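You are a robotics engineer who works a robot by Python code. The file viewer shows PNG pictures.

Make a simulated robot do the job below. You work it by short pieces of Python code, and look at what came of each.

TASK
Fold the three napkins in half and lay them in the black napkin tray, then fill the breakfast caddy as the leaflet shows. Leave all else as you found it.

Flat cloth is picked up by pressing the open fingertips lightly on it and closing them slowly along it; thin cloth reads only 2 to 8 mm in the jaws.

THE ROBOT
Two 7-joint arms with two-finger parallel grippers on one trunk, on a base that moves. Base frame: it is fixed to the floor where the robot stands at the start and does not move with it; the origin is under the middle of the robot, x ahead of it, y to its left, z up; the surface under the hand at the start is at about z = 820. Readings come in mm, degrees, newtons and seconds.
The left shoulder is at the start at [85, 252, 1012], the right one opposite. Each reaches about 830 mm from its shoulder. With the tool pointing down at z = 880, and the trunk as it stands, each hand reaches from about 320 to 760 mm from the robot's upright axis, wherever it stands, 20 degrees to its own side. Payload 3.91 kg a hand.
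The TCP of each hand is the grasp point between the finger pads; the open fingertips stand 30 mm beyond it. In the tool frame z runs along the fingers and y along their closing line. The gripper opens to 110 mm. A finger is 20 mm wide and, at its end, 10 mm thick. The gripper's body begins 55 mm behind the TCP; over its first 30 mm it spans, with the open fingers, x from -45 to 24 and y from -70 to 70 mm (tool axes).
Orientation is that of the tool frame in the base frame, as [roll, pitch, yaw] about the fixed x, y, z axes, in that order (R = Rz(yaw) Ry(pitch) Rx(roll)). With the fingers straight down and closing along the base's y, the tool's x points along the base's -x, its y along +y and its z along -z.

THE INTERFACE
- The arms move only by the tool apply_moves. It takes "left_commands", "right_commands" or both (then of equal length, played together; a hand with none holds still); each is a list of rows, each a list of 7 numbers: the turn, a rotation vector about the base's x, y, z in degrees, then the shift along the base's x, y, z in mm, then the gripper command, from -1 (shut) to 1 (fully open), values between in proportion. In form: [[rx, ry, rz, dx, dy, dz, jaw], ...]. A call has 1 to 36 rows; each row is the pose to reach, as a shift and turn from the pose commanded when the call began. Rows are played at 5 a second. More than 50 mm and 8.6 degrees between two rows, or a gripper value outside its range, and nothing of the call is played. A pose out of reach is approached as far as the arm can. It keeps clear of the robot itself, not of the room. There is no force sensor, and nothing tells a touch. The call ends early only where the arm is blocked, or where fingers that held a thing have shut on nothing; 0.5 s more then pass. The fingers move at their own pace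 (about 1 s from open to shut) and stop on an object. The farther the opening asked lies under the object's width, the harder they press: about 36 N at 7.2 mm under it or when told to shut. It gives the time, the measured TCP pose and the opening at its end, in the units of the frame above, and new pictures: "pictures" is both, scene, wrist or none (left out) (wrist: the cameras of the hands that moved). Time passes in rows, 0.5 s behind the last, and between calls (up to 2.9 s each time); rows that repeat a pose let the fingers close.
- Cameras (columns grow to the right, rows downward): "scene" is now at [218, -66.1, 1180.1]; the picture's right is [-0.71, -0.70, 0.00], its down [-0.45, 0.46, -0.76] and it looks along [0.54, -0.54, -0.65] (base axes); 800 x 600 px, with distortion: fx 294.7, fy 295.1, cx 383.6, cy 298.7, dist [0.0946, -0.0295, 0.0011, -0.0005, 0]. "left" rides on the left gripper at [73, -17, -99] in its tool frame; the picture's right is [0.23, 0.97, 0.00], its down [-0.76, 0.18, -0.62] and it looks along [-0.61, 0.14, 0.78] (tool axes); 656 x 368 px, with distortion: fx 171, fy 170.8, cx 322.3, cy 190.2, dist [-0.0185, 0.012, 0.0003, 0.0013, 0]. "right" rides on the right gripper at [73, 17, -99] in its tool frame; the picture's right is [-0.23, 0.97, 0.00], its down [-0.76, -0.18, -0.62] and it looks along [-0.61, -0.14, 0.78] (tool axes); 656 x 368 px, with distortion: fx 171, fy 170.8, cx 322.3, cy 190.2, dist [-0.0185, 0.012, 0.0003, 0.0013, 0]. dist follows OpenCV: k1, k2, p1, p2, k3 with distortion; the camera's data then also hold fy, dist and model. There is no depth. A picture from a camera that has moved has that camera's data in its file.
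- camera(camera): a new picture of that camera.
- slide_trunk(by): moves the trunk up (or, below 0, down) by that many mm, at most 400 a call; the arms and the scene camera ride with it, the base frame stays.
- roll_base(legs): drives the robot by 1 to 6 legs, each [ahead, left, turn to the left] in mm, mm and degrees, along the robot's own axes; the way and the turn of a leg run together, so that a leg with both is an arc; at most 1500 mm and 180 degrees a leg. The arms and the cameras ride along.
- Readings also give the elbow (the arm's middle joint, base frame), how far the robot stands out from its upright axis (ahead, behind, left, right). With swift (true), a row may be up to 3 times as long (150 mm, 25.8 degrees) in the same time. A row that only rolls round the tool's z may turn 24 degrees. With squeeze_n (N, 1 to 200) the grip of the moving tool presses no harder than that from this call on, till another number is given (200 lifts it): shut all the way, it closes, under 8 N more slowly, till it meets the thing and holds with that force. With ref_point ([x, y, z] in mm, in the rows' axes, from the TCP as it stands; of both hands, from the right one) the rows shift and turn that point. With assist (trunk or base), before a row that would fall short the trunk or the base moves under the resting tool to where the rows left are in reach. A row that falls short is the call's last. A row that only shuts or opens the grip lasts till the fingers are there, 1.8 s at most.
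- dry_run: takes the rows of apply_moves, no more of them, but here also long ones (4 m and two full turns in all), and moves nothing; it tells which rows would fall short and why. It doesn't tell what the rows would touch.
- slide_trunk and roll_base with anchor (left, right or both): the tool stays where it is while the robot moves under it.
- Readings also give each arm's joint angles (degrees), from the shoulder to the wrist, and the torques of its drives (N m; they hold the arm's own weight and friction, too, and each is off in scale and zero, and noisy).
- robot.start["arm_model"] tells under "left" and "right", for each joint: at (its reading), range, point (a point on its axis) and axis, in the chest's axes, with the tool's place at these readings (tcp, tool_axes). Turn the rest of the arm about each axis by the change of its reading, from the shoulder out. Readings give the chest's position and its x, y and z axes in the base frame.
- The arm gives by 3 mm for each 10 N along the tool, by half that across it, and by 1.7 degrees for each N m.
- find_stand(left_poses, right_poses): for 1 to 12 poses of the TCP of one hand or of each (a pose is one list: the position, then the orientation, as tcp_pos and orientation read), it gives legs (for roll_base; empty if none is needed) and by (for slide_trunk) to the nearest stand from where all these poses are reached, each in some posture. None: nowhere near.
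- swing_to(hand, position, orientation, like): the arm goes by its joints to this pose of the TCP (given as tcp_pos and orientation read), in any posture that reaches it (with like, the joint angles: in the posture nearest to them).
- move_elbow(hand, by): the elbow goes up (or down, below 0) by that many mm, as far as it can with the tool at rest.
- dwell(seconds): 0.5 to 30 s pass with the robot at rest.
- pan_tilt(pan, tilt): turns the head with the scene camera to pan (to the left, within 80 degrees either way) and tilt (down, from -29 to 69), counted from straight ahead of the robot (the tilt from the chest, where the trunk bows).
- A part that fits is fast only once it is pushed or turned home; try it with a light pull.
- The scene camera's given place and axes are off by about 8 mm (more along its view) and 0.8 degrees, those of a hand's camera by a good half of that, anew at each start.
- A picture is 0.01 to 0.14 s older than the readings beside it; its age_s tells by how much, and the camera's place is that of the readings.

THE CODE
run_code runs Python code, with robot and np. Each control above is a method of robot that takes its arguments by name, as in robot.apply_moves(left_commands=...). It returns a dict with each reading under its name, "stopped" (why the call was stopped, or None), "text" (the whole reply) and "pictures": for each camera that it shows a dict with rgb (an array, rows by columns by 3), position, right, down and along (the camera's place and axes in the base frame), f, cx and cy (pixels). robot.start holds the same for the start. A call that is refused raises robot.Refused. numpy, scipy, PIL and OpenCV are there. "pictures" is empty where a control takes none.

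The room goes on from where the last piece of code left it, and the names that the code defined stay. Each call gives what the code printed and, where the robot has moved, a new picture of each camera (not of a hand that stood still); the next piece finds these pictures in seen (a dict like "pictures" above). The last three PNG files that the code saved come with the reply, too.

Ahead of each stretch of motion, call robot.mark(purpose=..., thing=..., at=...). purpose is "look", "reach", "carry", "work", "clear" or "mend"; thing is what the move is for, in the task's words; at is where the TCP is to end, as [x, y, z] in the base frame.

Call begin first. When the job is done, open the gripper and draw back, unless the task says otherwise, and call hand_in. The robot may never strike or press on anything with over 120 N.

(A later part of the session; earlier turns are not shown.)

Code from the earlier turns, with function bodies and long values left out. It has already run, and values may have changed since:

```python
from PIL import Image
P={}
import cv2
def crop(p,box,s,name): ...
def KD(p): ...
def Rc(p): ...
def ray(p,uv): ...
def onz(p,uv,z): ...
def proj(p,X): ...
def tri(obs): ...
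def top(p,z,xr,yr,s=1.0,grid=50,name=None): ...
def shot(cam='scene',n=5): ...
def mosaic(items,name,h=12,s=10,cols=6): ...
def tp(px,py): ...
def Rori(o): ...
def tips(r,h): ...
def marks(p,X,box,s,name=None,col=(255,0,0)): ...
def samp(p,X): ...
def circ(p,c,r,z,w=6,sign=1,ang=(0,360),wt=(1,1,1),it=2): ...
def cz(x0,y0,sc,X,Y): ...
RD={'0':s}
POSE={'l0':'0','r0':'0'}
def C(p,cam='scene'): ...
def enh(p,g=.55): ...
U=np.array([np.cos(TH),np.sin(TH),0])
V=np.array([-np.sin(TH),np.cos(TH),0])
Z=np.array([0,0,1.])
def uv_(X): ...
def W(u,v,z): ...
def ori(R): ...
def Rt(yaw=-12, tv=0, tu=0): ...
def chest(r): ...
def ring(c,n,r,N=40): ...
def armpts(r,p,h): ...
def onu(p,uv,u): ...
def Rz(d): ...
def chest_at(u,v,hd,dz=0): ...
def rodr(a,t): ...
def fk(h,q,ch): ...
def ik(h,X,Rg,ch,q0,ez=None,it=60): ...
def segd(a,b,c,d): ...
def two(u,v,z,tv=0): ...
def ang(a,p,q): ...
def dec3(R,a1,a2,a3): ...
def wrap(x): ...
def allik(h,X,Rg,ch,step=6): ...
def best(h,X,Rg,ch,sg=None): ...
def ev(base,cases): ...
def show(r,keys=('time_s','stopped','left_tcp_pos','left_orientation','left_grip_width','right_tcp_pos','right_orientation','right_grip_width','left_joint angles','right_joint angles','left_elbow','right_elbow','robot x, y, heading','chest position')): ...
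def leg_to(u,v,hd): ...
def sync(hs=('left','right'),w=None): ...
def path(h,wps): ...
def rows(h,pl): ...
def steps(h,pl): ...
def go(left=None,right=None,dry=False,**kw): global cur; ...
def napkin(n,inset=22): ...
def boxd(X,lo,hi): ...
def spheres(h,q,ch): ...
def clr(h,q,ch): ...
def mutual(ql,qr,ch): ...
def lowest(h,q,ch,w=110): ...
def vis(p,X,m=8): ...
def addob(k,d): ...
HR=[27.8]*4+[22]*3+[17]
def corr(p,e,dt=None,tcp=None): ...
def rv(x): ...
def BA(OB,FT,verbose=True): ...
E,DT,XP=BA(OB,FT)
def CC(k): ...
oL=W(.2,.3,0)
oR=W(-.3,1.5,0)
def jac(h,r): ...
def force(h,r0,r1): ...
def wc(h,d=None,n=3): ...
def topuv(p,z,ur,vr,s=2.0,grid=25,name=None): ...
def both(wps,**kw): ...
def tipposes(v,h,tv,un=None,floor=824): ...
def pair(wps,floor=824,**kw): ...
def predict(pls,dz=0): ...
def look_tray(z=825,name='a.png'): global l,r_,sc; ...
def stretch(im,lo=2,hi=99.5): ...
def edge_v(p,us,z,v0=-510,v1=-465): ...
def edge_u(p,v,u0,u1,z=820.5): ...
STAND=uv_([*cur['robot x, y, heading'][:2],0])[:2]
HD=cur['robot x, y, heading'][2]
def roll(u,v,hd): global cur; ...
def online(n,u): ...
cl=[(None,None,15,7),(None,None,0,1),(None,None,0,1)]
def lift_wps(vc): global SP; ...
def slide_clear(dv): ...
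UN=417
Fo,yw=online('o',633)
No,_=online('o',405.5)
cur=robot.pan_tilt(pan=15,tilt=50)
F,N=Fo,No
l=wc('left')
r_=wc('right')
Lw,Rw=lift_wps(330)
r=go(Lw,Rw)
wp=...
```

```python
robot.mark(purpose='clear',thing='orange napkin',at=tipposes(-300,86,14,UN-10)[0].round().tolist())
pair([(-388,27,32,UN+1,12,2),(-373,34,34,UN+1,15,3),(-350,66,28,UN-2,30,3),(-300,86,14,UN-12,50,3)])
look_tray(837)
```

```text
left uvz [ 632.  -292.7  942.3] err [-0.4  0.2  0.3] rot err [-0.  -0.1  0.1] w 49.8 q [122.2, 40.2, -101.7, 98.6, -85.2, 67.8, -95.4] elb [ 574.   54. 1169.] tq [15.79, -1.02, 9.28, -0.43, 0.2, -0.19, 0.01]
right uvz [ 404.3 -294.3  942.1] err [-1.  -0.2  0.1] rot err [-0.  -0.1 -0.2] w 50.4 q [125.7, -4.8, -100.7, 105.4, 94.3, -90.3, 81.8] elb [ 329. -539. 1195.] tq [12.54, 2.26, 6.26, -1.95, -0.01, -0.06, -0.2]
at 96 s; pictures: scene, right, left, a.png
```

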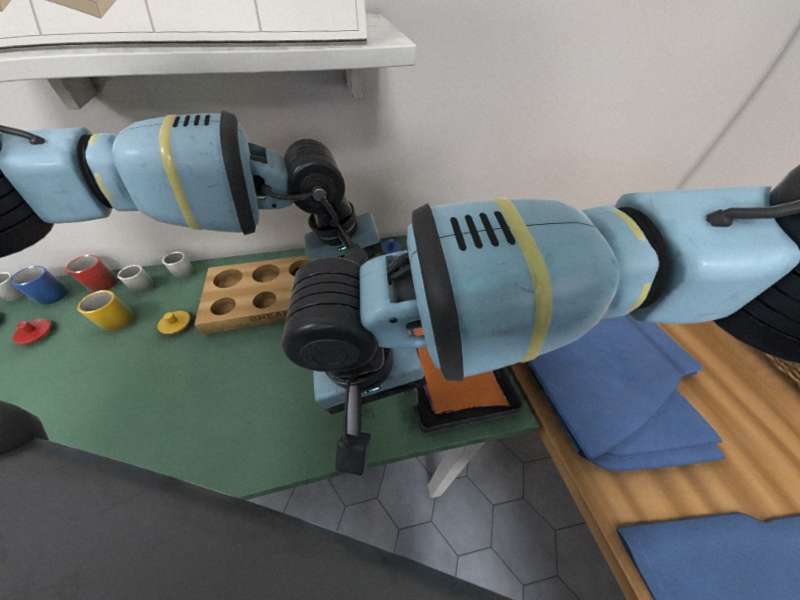

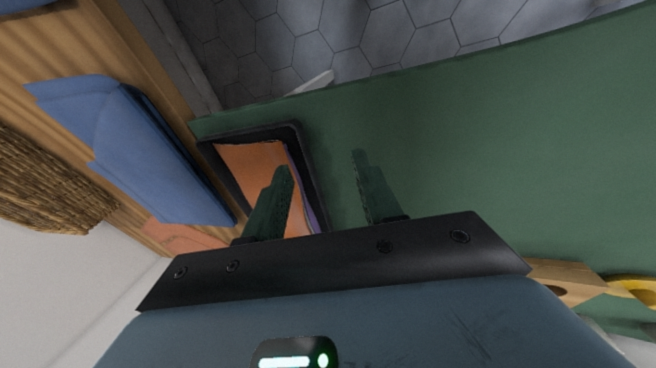

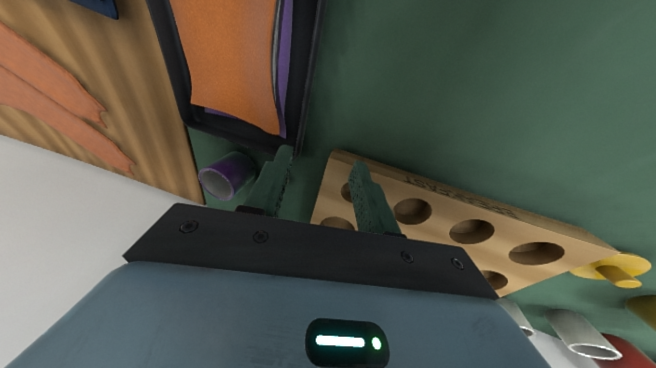

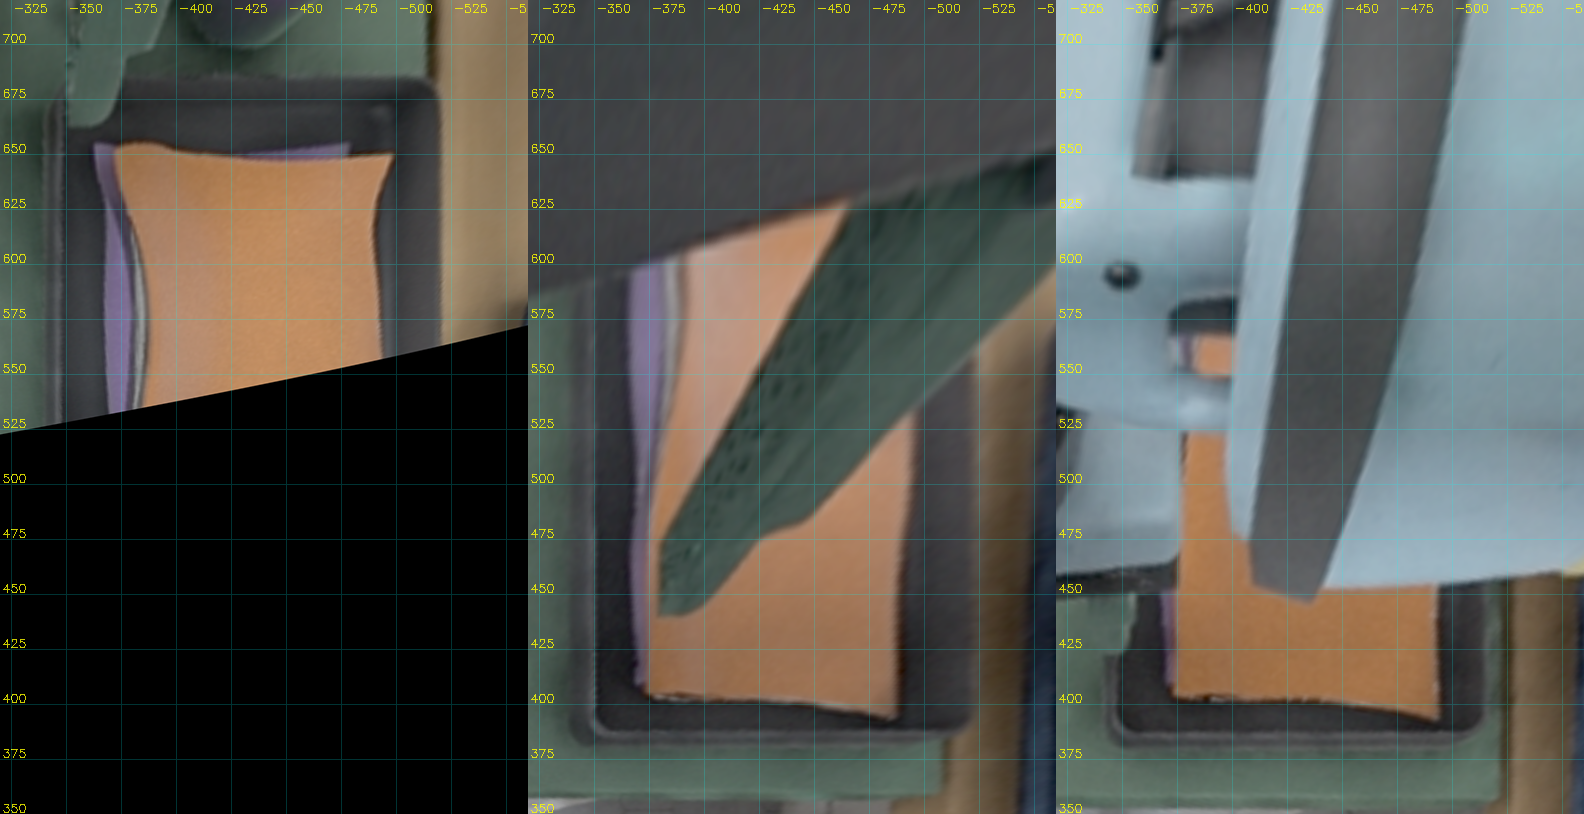

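```python
P['sc']=shot();DT['6','left']=DT['5','left'];DT['3','left']=DT['5','left']
Image.fromarray(np.vstack([topuv(enh(CC(k),.8),820,(620,920),(-560,500),1.4,grid=50) for k in('s6','s8','sb')])).save('a.png')
a=cv2.resize(P['sc']['rgb'][240:350,0:220],None,fx=6,fy=6,interpolation=cv2.INTER_CUBIC)
b=cv2.resize(P['s8']['rgb'][220:330,90:310],None,fx=6,fy=6,interpolation=cv2.INTER_CUBIC)
Image.fromarray(np.vstack([a,b])).save('b.png')
crop(enh(P['l9'],.8),(130,100,560,300),3,'c.png')
```

```text
at 96 s; pictures: a.png, b.png, c.png
```

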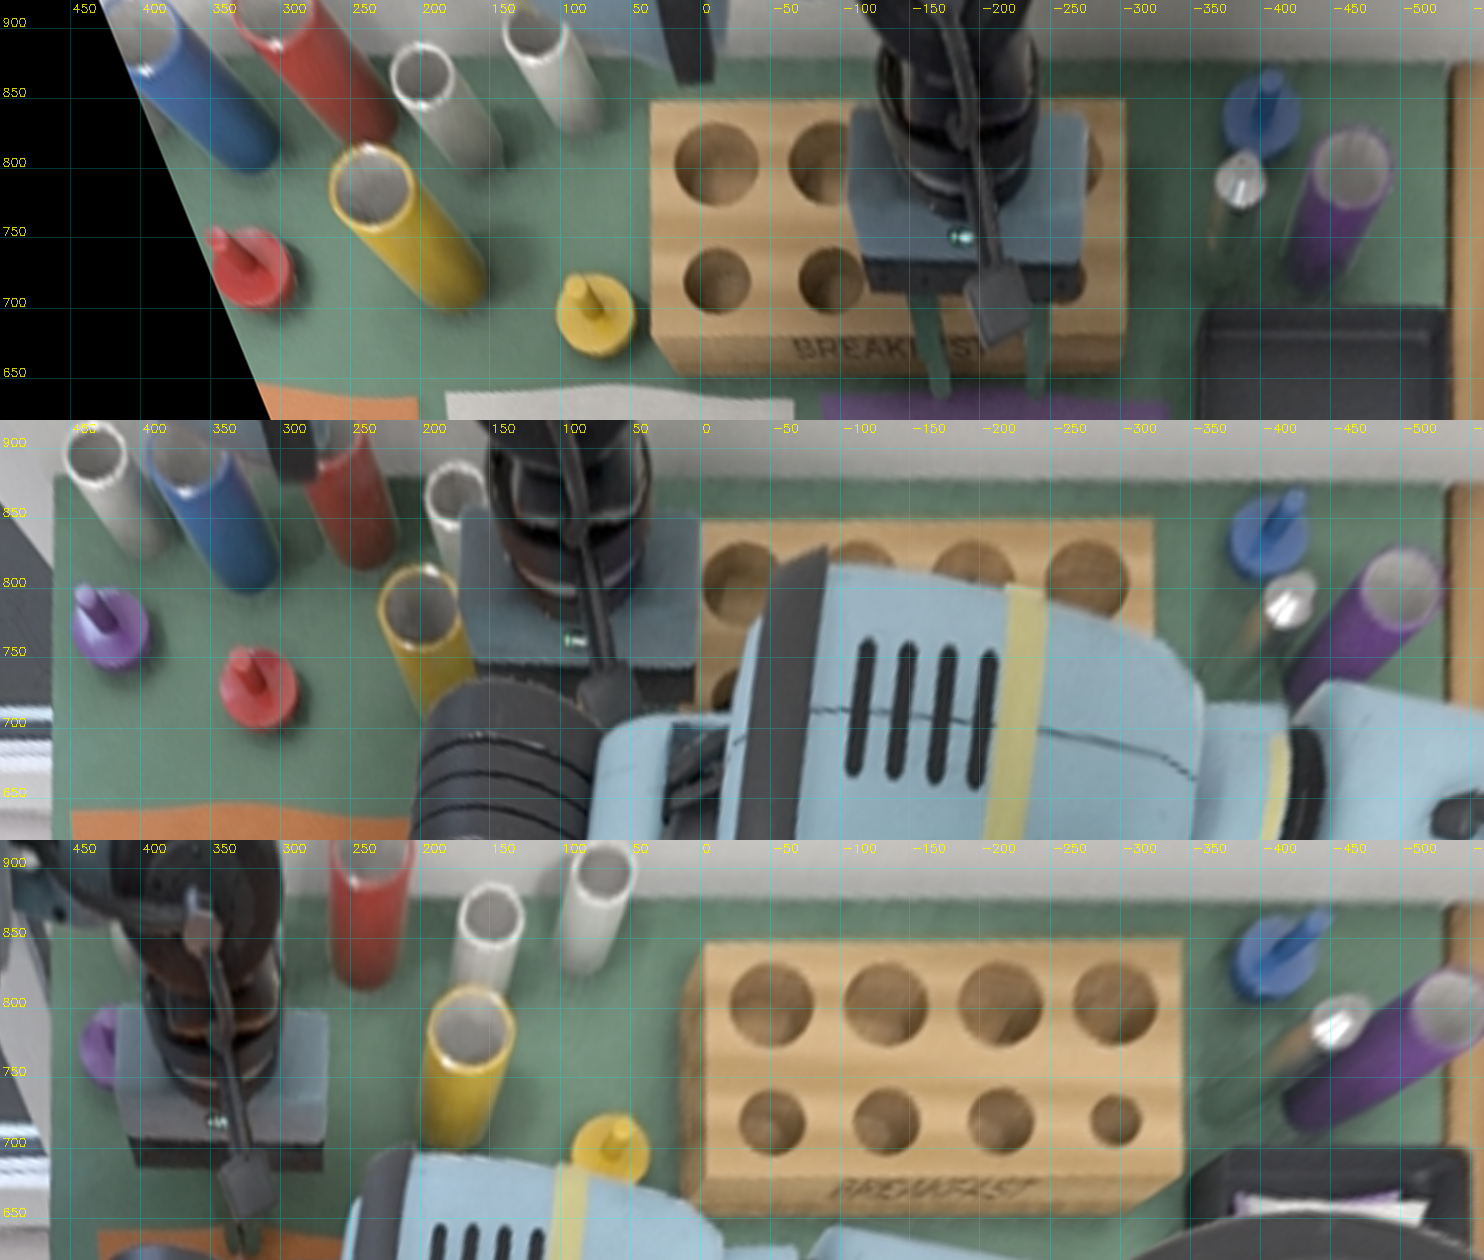

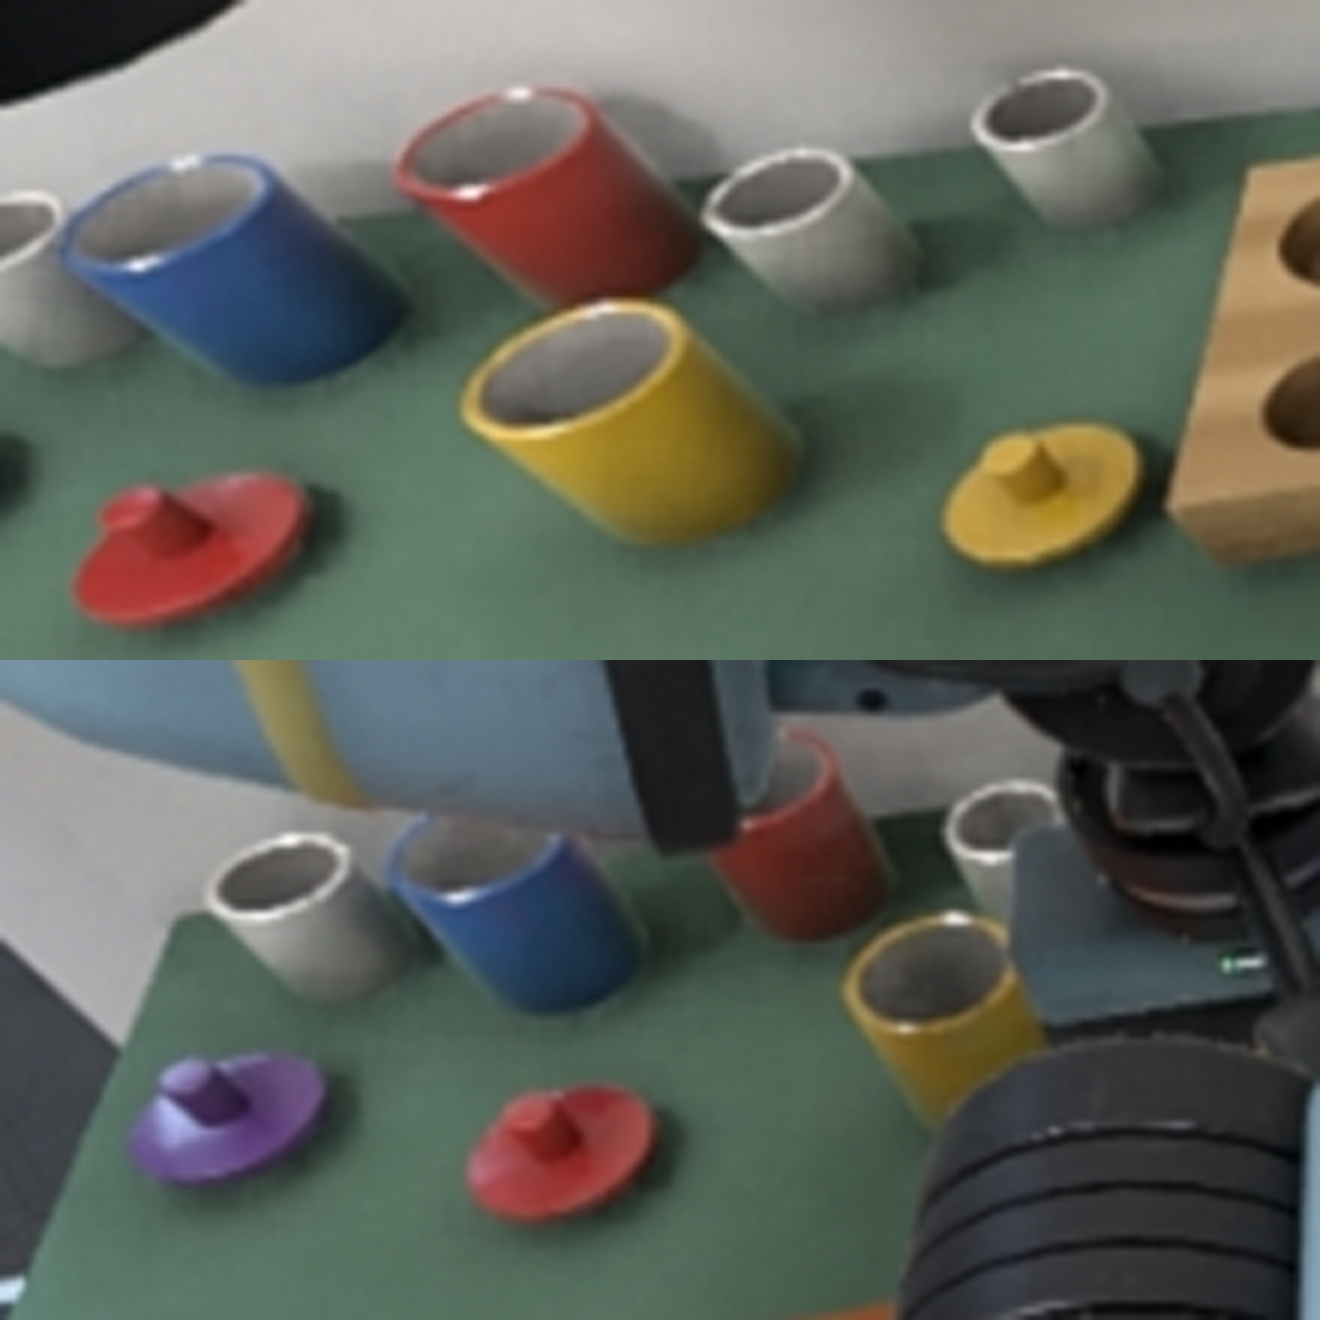

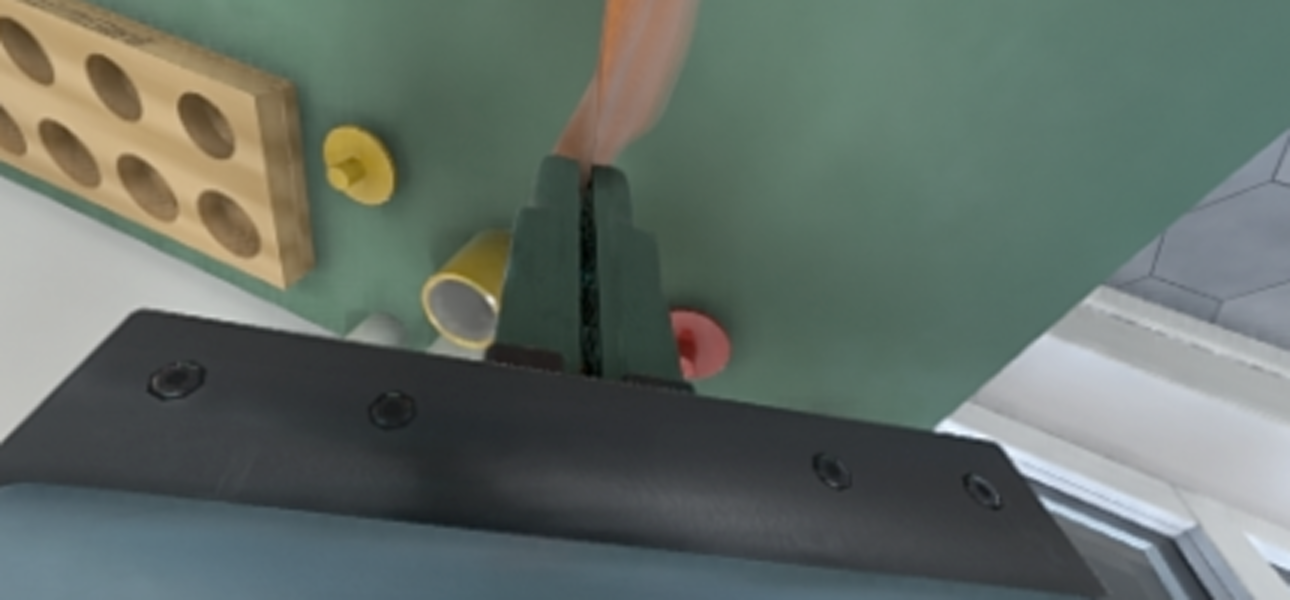

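```python
def tq(k,x,y): return (CC(k),proj(CC(k),W(920-y/1.4,500-x/1.4,820))[0])
def sc_(x,y): return (CC('sc'),cz(0,240,6,x,y))
def s8_(x,y): return (CC('s8'),cz(90,220,6,x,y-660))
T0={'potY':[tq('s6',372,186),tq('s8',421,186),tq('sb',471,187),sc_(576,368)],
'potP':[tq('s6',1352,165),tq('s8',1400,165),tq('sb',1448,166)],
'potR':[sc_(497,142),(CC('sb'),(349,234.5))],
'potB':[sc_(166,212),tq('s8',188,35)],
'egg1':[tq('s6',423,73),tq('sb',491,76),sc_(778,192)],
'egg2':[tq('sb',604,31),sc_(1041,108)],
'egg3':[s8_(280,876),(CC('s4'),(175,251))],
'lidY':[tq('s6',578,288),tq('sb',623,289),sc_(1008,454),(CC('l9'),cz(130,100,3,338,178))],
'lidR':[tq('s6',217,238),tq('s8',241,238),sc_(132,507)],
'lidP':[s8_(186,1078),(CC('s4'),(159,279.5))],
'lidB':[tq('s6',1272,80),tq('s8',1295,80),tq('sb',1320,80)],
'shk':[tq('s6',1243,172),tq('s8',1295,172),tq('sb',1345,172)]}
O={}
for n,ob in T0.items():
    X,e=tri(ob);O[n]=uv_(X);print(n,O[n].round(1),np.abs(e).max())
print({k:uv_(CC(k)['position']).round() for k in('s6','s8','sb','sc')})
a=cv2.resize(enh(P['s6'],.7)['rgb'][215:280,360:440],None,fx=9,fy=9,interpolation=cv2.INTER_CUBIC)
b=cv2.resize(enh(P['s3'],.7)['rgb'][170:235,500:590],None,fx=9,fy=9,interpolation=cv2.INTER_CUBIC)
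c=cv2.resize(enh(P['l6'],.7)['rgb'][150:215,135:245],None,fx=9,fy=9,interpolation=cv2.INTER_CUBIC)
d=cv2.resize(enh(P['l8'],.7)['rgb'][112:177,0:110],None,fx=9,fy=9,interpolation=cv2.INTER_CUBIC)
Image.fromarray(np.hstack([a,b])).save('a.png');Image.fromarray(np.hstack([c,d])).save('b.png')
```

```text
potY [723.  177.5 878.7] 0.3
potP [ 738.8 -440.4  876.7] 0.0
potR [836.8 239.8 877.8] 0.5
potB [820.9 325.3 877.7] 0.4
egg1 [814.4 160.4 862.1] 0.4
egg2 [842.9  86.8 862.6] 0.1
egg3 [831.5 390.1 868.9] 0.4
lidY [686.4  68.  849.9] 0.6
lidR [719.1 308.6 850.5] 0.0
lidP [776.5 424.5 834.9] 0.8
lidB [ 825.9 -398.6  849.8] 0.1
shk [ 731.2 -370.9  879.7] 0.2
{'s6': array([ 250., -246., 1314.]), 's8': array([ 253.,   17., 1311.]), 'sb': array([ 257.,  280., 1313.]), 'sc': array([ 254., -259., 1313.])}
at 96 s; pictures: a.png, b.png
```

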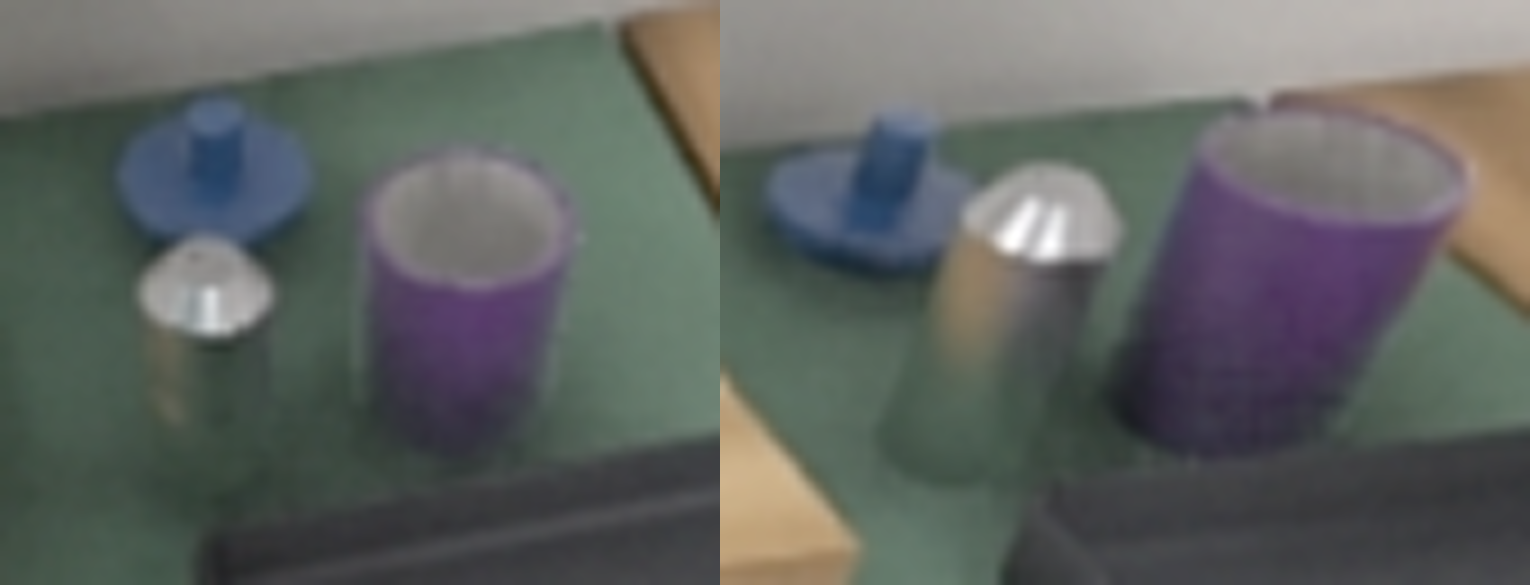

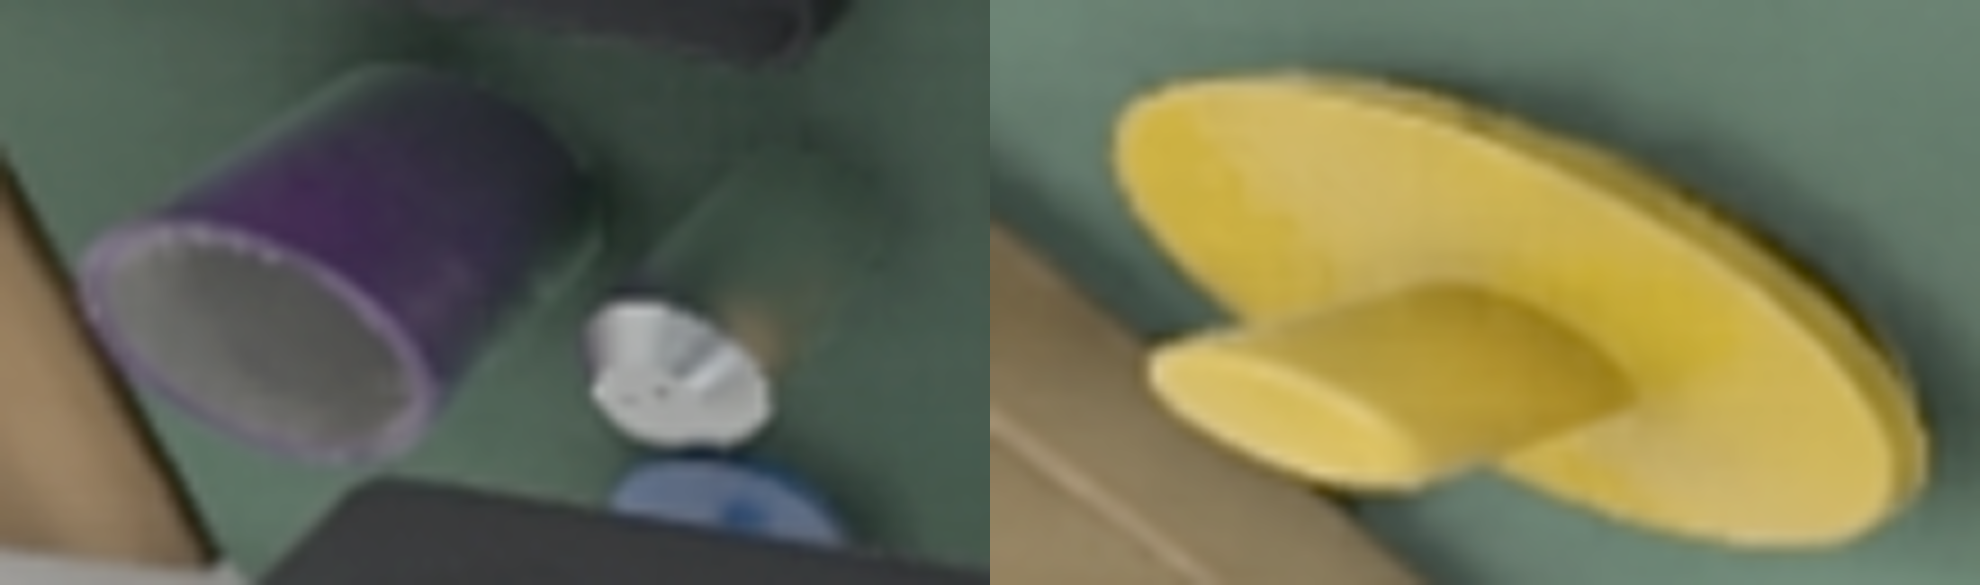

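```python
O['egg3']=uv_(onz(CC('s8'),cz(90,220,6,280,216),862.3)[0]);O['lidP']=uv_(onz(CC('s8'),cz(90,220,6,186,418),850)[0])
PROF={'pot':[(26.5,0),(26.5,59),(22.5,59)],'egg':[(20.5,0),(20.5,43.5)],'lid':[(26.5,12),(8,31)],'shk':[(15.5,0),(15.5,54),(8,62)]}
def circle3(u,v,r,z,N=48):
    t=np.linspace(0,2*np.pi,N,endpoint=False);return W(u,v,z)+r*(np.cos(t)[:,None]*U+np.sin(t)[:,None]*V)
def ovl(p,n,pos=None,z0=819,size=300,lab='',extra=None,g=.7):
    u,v=(O[n] if pos is None else pos)[:2];X=np.vstack([circle3(u,v,r,z0+h,36) for r,h in PROF[n[:3]]])
    if extra is not None: X=np.vstack([X,extra])
    q=proj(p,X);c=(q.max(0)+q.min(0))/2;hw=(q.max(0)-q.min(0)).max()*.62;sx=size/2/hw
    M=np.array([[1/sx,0,c[0]-hw],[0,1/sx,c[1]-hw]]);t=cv2.warpAffine(enh(p,g)['rgb'],M,(size,size),flags=cv2.INTER_CUBIC|cv2.WARP_INVERSE_MAP)
    for a in (q-c+hw)*sx: cv2.circle(t,(int(round(a[0])),int(round(a[1]))),1,(0,255,255),-1)
    cv2.putText(t,lab+' '+n,(2,12),0,.45,(255,0,255),1);return t
def grid(ts,cols,name):
    while len(ts)%cols: ts.append(np.zeros_like(ts[0]))
    Image.fromarray(np.vstack([np.hstack(ts[i:i+cols]) for i in range(0,len(ts),cols)])).save(name)
VW={'potY':('sc','sb','l5'),'potR':('sc','sb','l6'),'potB':('sc','s8','l6'),'potP':('s6','sb','l6'),'egg1':('sc','sb'),'egg2':('sc','sb'),'egg3':('s8','s4'),'shk':('s6','s3','l6'),
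'lidY':('sc','l7','l8'),'lidR':('s8','l7','l8'),'lidP':('s8','l7'),'lidB':('s6','sb')}
ts=[ovl(CC(k),n,lab=k) for n,ks in VW.items() for k in ks]
grid(ts[:15],5,'a.png');grid(ts[15:],6,'b.png')
```

```text
at 96 s; pictures: a.png, b.png
```

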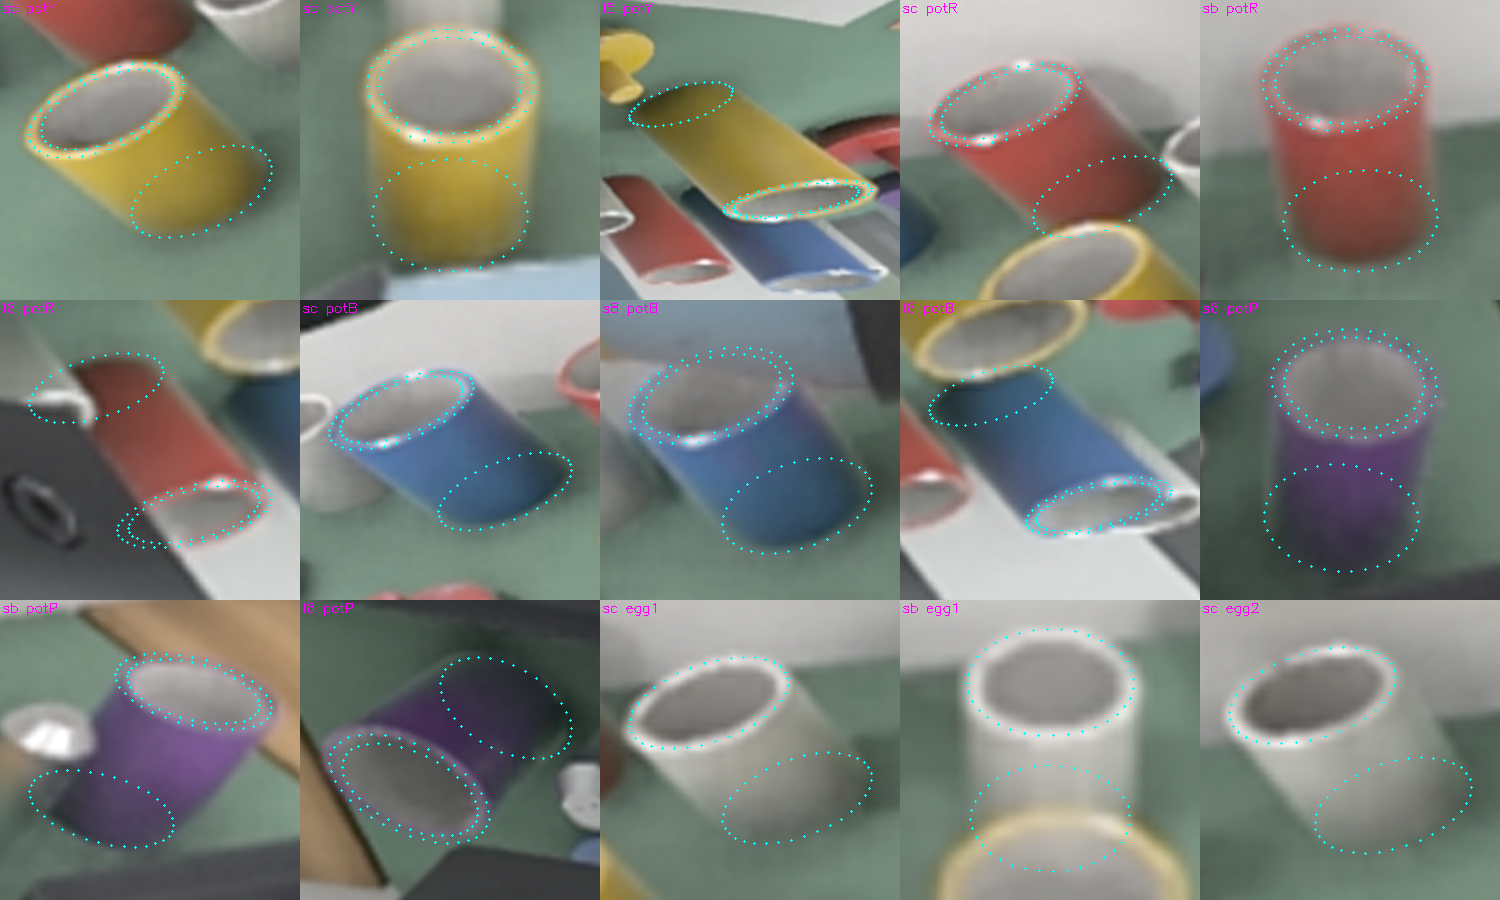

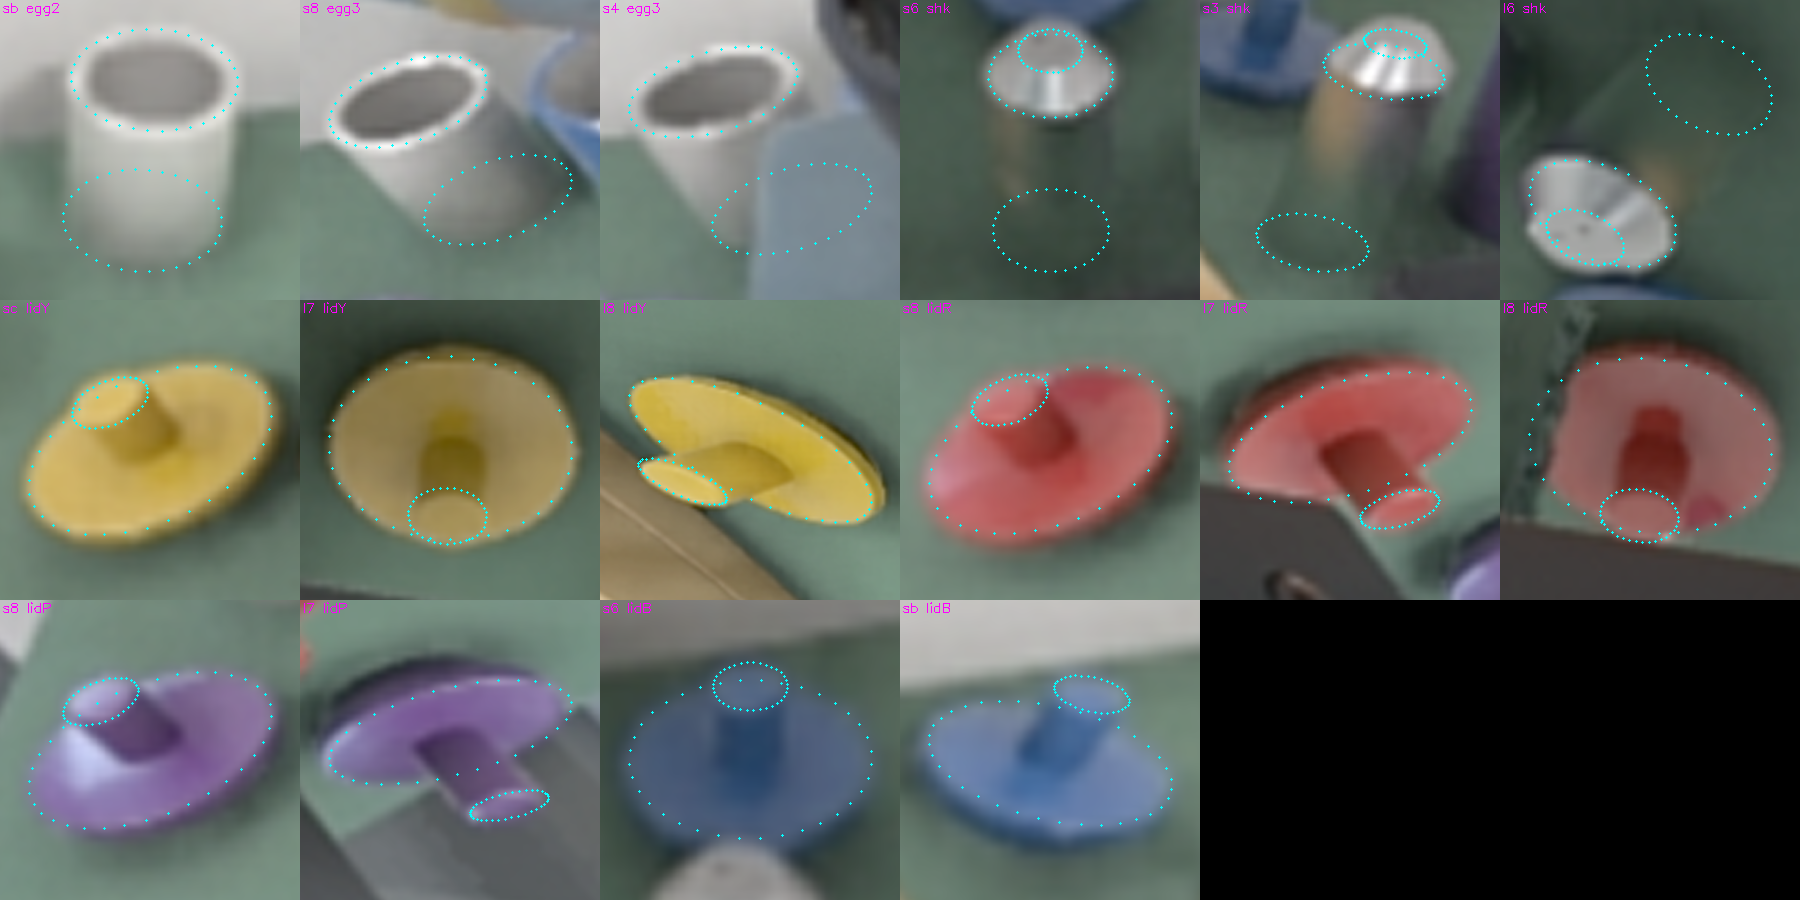

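```python
HO={i:uv_(XP['H%d'%i]) for i in range(8)};print({k:v.round(1).tolist() for k,v in O.items()})
ts=[]
for k,i in(('l6',7),('l6',5),('l2',6),('s6',0),('s6',4)):
  for d in(20,25):
    p=CC(k);X=np.vstack([circle3(*HO[i][:2],HR[i],854.6,36),circle3(*HO[i][:2],HR[i],854.6-d,36)])
    q=proj(p,X);c=(q.max(0)+q.min(0))/2;hw=(q.max(0)-q.min(0)).max()*.62;sx=150/hw
    t=stretch(cv2.warpAffine(p['rgb'],np.array([[1/sx,0,c[0]-hw],[0,1/sx,c[1]-hw]]),(300,300),flags=cv2.INTER_CUBIC|cv2.WARP_INVERSE_MAP),0,70)
    for a in (q-c+hw)*sx: cv2.circle(t,(int(round(a[0])),int(round(a[1]))),1,(0,255,255),-1)
    cv2.putText(t,'%s H%d %d'%(k,i,d),(2,12),0,.45,(255,0,255),1);ts.append(t)
grid(ts,4,'a.png')
TL=28
def Rg(yaw=0,tl=TL): return Rz(yaw)@Rt(-12,0,tl)
def tcp(u,v,zg,R,back=17): return W(u,v,zg)-R[:,2]*back
KEY={'left':{'potY':(723,177,866,0),'potR':(837,240,866,0),'potB':(821,325,866,0),'egg3':(839,396,853,0),'egg2':(843,87,853,0),'lidP':(760,412,842,0),'lidY':(686,68,842,0),'H0up':(764,-28,935,0),'H2up':(764,-180,935,-15),'H3':(764,-256,878,-25),'H3up':(764,-256,925,-25),'H6':(687,-180,865,0)},
'right':{'potP':(739,-440,866,0),'lidB':(826,-399,842,0),'H2':(764,-180,878,0),'H2up':(764,-180,950,0),'H7':(687,-256,880,0)}}
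def ev2(base):
    ch=chest_at(*base);o=[]
    for h,d in KEY.items():
        for n,(u,v,z,y) in d.items():
            R=Rg(y);b=best(h,tcp(u,v,z,R),R,ch)
            o.append('%s:%s'%(n,'--' if b is None else '%.0f/%.0f'%(b[0][1],b[0][0][3])))
    print(base,' '.join(o))
for base in[(200,-70,-12),(200,-70,-22),(180,-90,-20),(170,-110,-15),(200,-100,-15)]: ev2(base)
PL={h:[[*tcp(u,v,z,Rg(y)).round(1).tolist(),*ori(Rg(y))] for u,v,z,y in d.values()] for h,d in KEY.items()}
print(robot.find_stand(left_poses=PL['left'],right_poses=PL['right'])['text'])
```

```text
{'potY': [723.0, 177.5, 878.7], 'potP': [738.8, -440.4, 876.7], 'potR': [836.8, 239.8, 877.8], 'potB': [820.9, 325.3, 877.7], 'egg1': [814.4, 160.4, 862.1], 'egg2': [842.9, 86.8, 862.6], 'egg3': [840.6, 396.5, 862.3], 'lidY': [686.4, 68.0, 849.9], 'lidR': [719.1, 308.6, 850.5], 'lidP': [760.7, 413.1, 850.0], 'lidB': [825.9, -398.6, 849.8], 'shk': [731.2, -370.9, 879.7]}
(200, -70, -12) potY:26/118 potR:43/90 potB:33/89 egg3:18/76 egg2:44/85 lidP:27/94 lidY:24/120 H0up:40/99 H2up:21/78 H3:9/59 H3up:9/62 H6:18/88 potP:34/110 lidB:54/90 H2:40/104 H2up:38/106 H7:19/125
(200, -70, -22) potY:17/127 potR:44/100 potB:34/99 egg3:25/86 egg2:40/97 lidP:34/101 lidY:15/129 H0up:35/109 H2up:35/90 H3:23/75 H3up:24/76 H6:29/98 potP:44/100 lidB:56/78 H2:40/93 H2up:40/95 H7:29/115
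(180, -90, -20) potY:23/121 potR:40/92 potB:28/90 egg3:26/76 egg2:42/91 lidP:26/93 lidY:19/125 H0up:39/105 H2up:35/87 H3:23/71 H3up:24/73 H6:30/96 potP:45/99 lidB:56/75 H2:38/88 H2up:38/90 H7:32/112
(170, -110, -15) potY:30/114 potR:34/83 potB:22/80 egg3:26/64 egg2:45/82 lidP:24/83 lidY:25/119 H0up:41/99 H2up:31/82 H3:19/66 H3up:19/68 H6:28/93 potP:41/103 lidB:54/79 H2:41/90 H2up:41/92 H7:30/114
(200, -100, -15) potY:24/120 potR:40/92 potB:27/90 egg3:23/75 egg2:43/90 lidP:22/92 lidY:20/124 H0up:39/105 H2up:30/87 H3:19/72 H3up:19/74 H6:26/96 potP:35/109 lidB:54/88 H2:43/98 H2up:42/100 H7:23/121
legs: [[150.0, 150.0, 0.0]]
by: 100.0
at 96 s; pictures: scene, a.png
```

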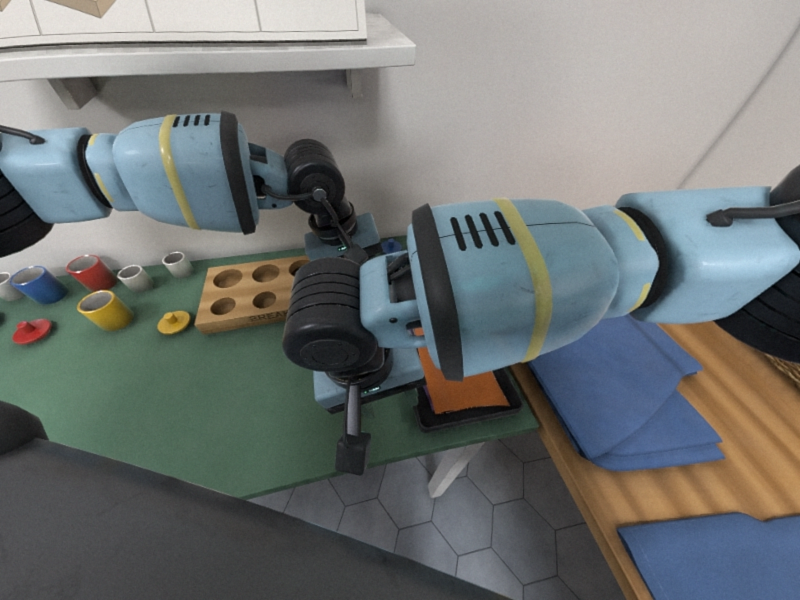

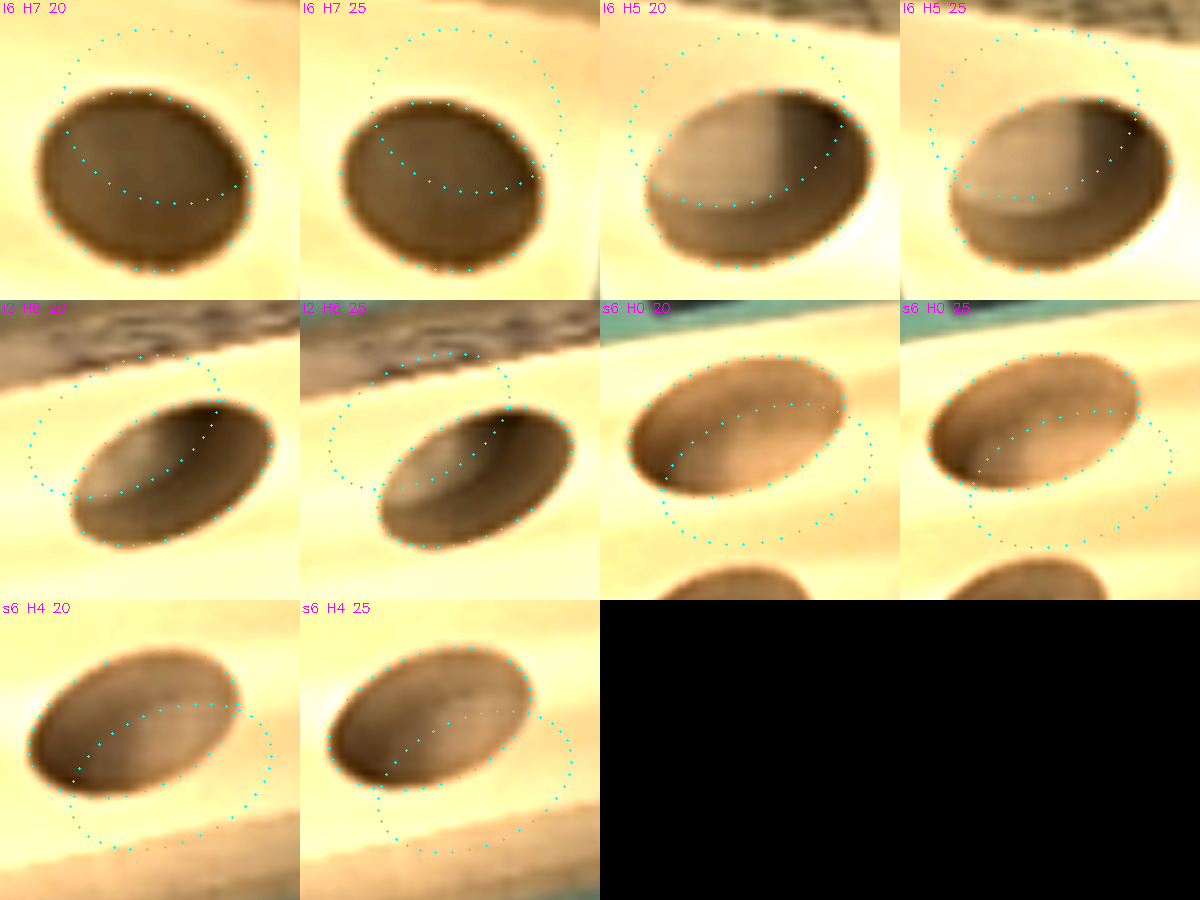

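```python
NB=(175,-95,-18)
x,y,hh=cur['robot x, y, heading'];Rb=Rz(hh-NB[2])
def pre(p,R): return np.array([x,y,0])+Rb@(p-W(NB[0],NB[1],0)),Rb@R
pL,RL=pre(W(680,177,925),Rg());pR,RR=pre(W(685,-440,940),Rg())
print(uv_(pL),uv_(pR))
Lw=[(pL,RL,68,11)];Rw=[(pR,RR,68,11)]
pls=go(Lw,Rw,dry=True);predict(pls)
```

```text
[ 641.74023545 -116.13689048  925.        ] [ 425.29511272 -693.94785338  940.        ]
{'left': (11, (np.float64(16.2), np.float64(3.2))), 'right': (11, (np.float64(36.4), np.float64(3.2)))}
every row is in reach
[(24, 73), (27, 79), (31, 104), (35, 142), (40, 187), (46, 233), (52, 272), (59, 314), (66, 359), (74, 406), (82, 455)]
at 96 s; pictures: scene
```

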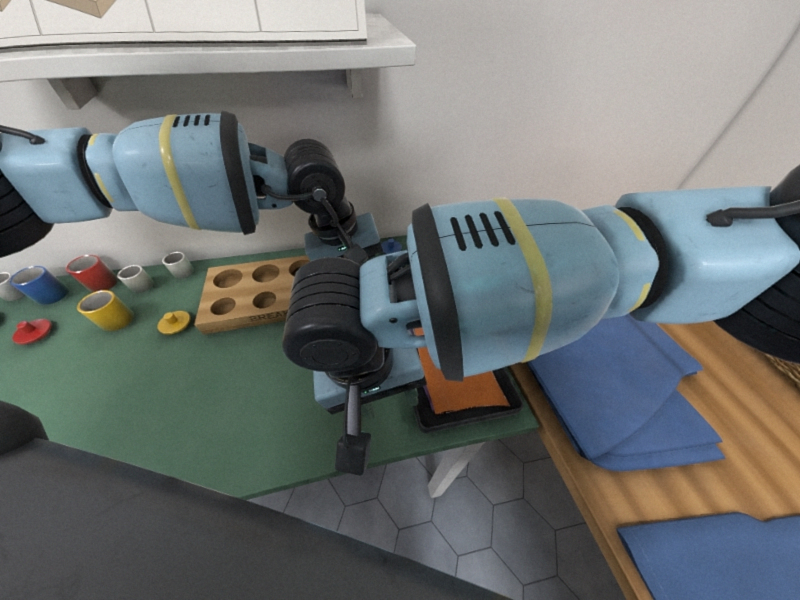

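```python
robot.mark(purpose='reach',thing='yellow pot',at=tcp(723,177.5,866,Rg()).round().tolist())
go(Lw,Rw)
P['sd']=shot()
def arc_clear(u,v,hd):
    x,y,h=cur['robot x, y, heading'];b=np.array([x,y,0]);c,A=chest(cur);o=[]
    for f in np.linspace(0,1,10):
        R=Rz((hd-h)*f);ch=(b+(W(u,v,0)-b)*f+R@(c-b),R@A);o.append(min(min(clr(k,cur[k+'_joint angles'],ch).values()) for k in('left','right')))
    return min(o)
print(arc_clear(*NB))
if arc_clear(*NB)>25:
    roll(*NB);cur=robot.pan_tilt(pan=8,tilt=42);P['se']=shot()
```

```text
left uvz [ 641.3 -116.3  925.4] err [-0.4 -0.2  0.4] rot err [ 0.1  0.  -0.1] w 68.9 q [126.5, 69.9, -112.6, 128.8, -122.4, 67.7, -107.0] elb [ 507.  212. 1160.] tq [10.17, -2.93, 7.65, 0.49, -0.24, -0.12, 0.07]
right uvz [ 424.9 -694.3  939.7] err [-0.4 -0.4 -0.3] rot err [ 0.1 -0.  -0.2] w 66.4 q [126.7, 59.5, -110.2, 114.6, 66.8, -60.4, 56.7] elb [  61. -771. 1172.] tq [12.29, -0.28, 6.71, -0.66, -0.32, 0.3, -0.12]
87
base [177.1 -97.5   0. ] -18.3 None
{'left': array([681.8, 170.9, 925.3]), 'right': array([ 682.9, -446.3,  940. ])} 68.9 66.4
at 102 s; pictures: scene, right, left
```

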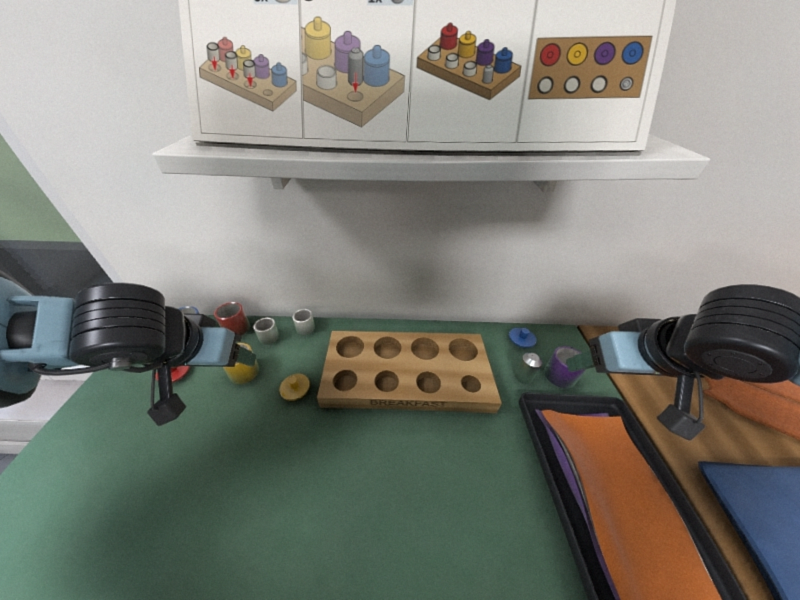

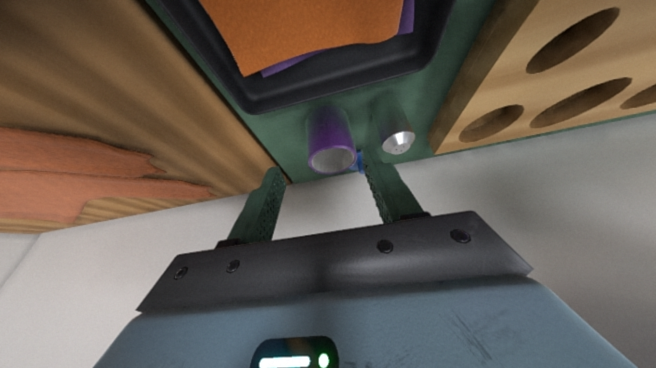

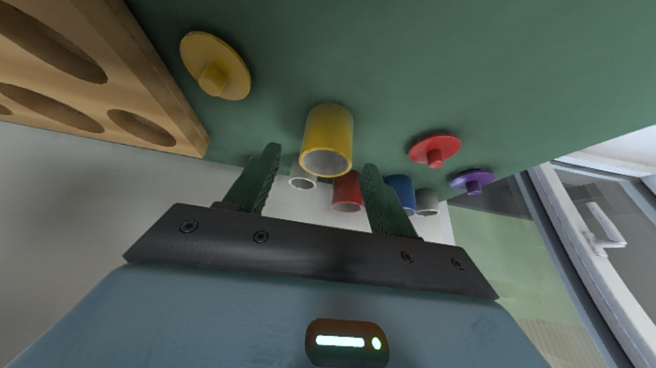

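```python
P['la']=shot('left');P['ra']=shot('right');RD['a']=cur;POSE['la']='a';POSE['ra']='a';DT['a','left']=DT['5','left'];DT['a','right']=DT['5','right']
PROF['hol']=[(28,35.6)];PROF['hom']=[(22,35.6)];PROF['hos']=[(17,35.6)]
for i in range(8): O[('hol','hom','hos')[(i>3)+(i>6)]+str(i)]=HO[i]
ts=[ovl(CC('la'),n,lab='la') for n in('potY','potR','potB','egg1','egg3','lidY','lidR','lidP','hol0','hom4')]+[ovl(CC('ra'),n,lab='ra') for n in('potP','shk','hol3','hos7','hol2')]
grid(ts,5,'a.png')
for i in range(8):
    c,rr,e=circ(CC('se'),XP['H%d'%i],HR[i],854.6,w=5);print(i,uv_(c).round(1),round(rr,1),round(e,2))
```

```text
0 [764.2 -27.6 854.6] 28.2 0.25
1 [ 764.6 -103.7  854.6] 28.2 0.25
2 [ 765.  -179.7  854.6] 28.2 0.22
3 [ 765.2 -255.8  854.6] 28.2 0.25
4 [686.2 -27.9 854.6] 22.2 0.23
5 [ 686.6 -104.2  854.6] 22.2 0.23
6 [ 687.  -180.3  854.6] 22.3 0.24
7 [ 687.4 -256.3  854.6] 17.3 0.24
at 102 s; pictures: a.png
```

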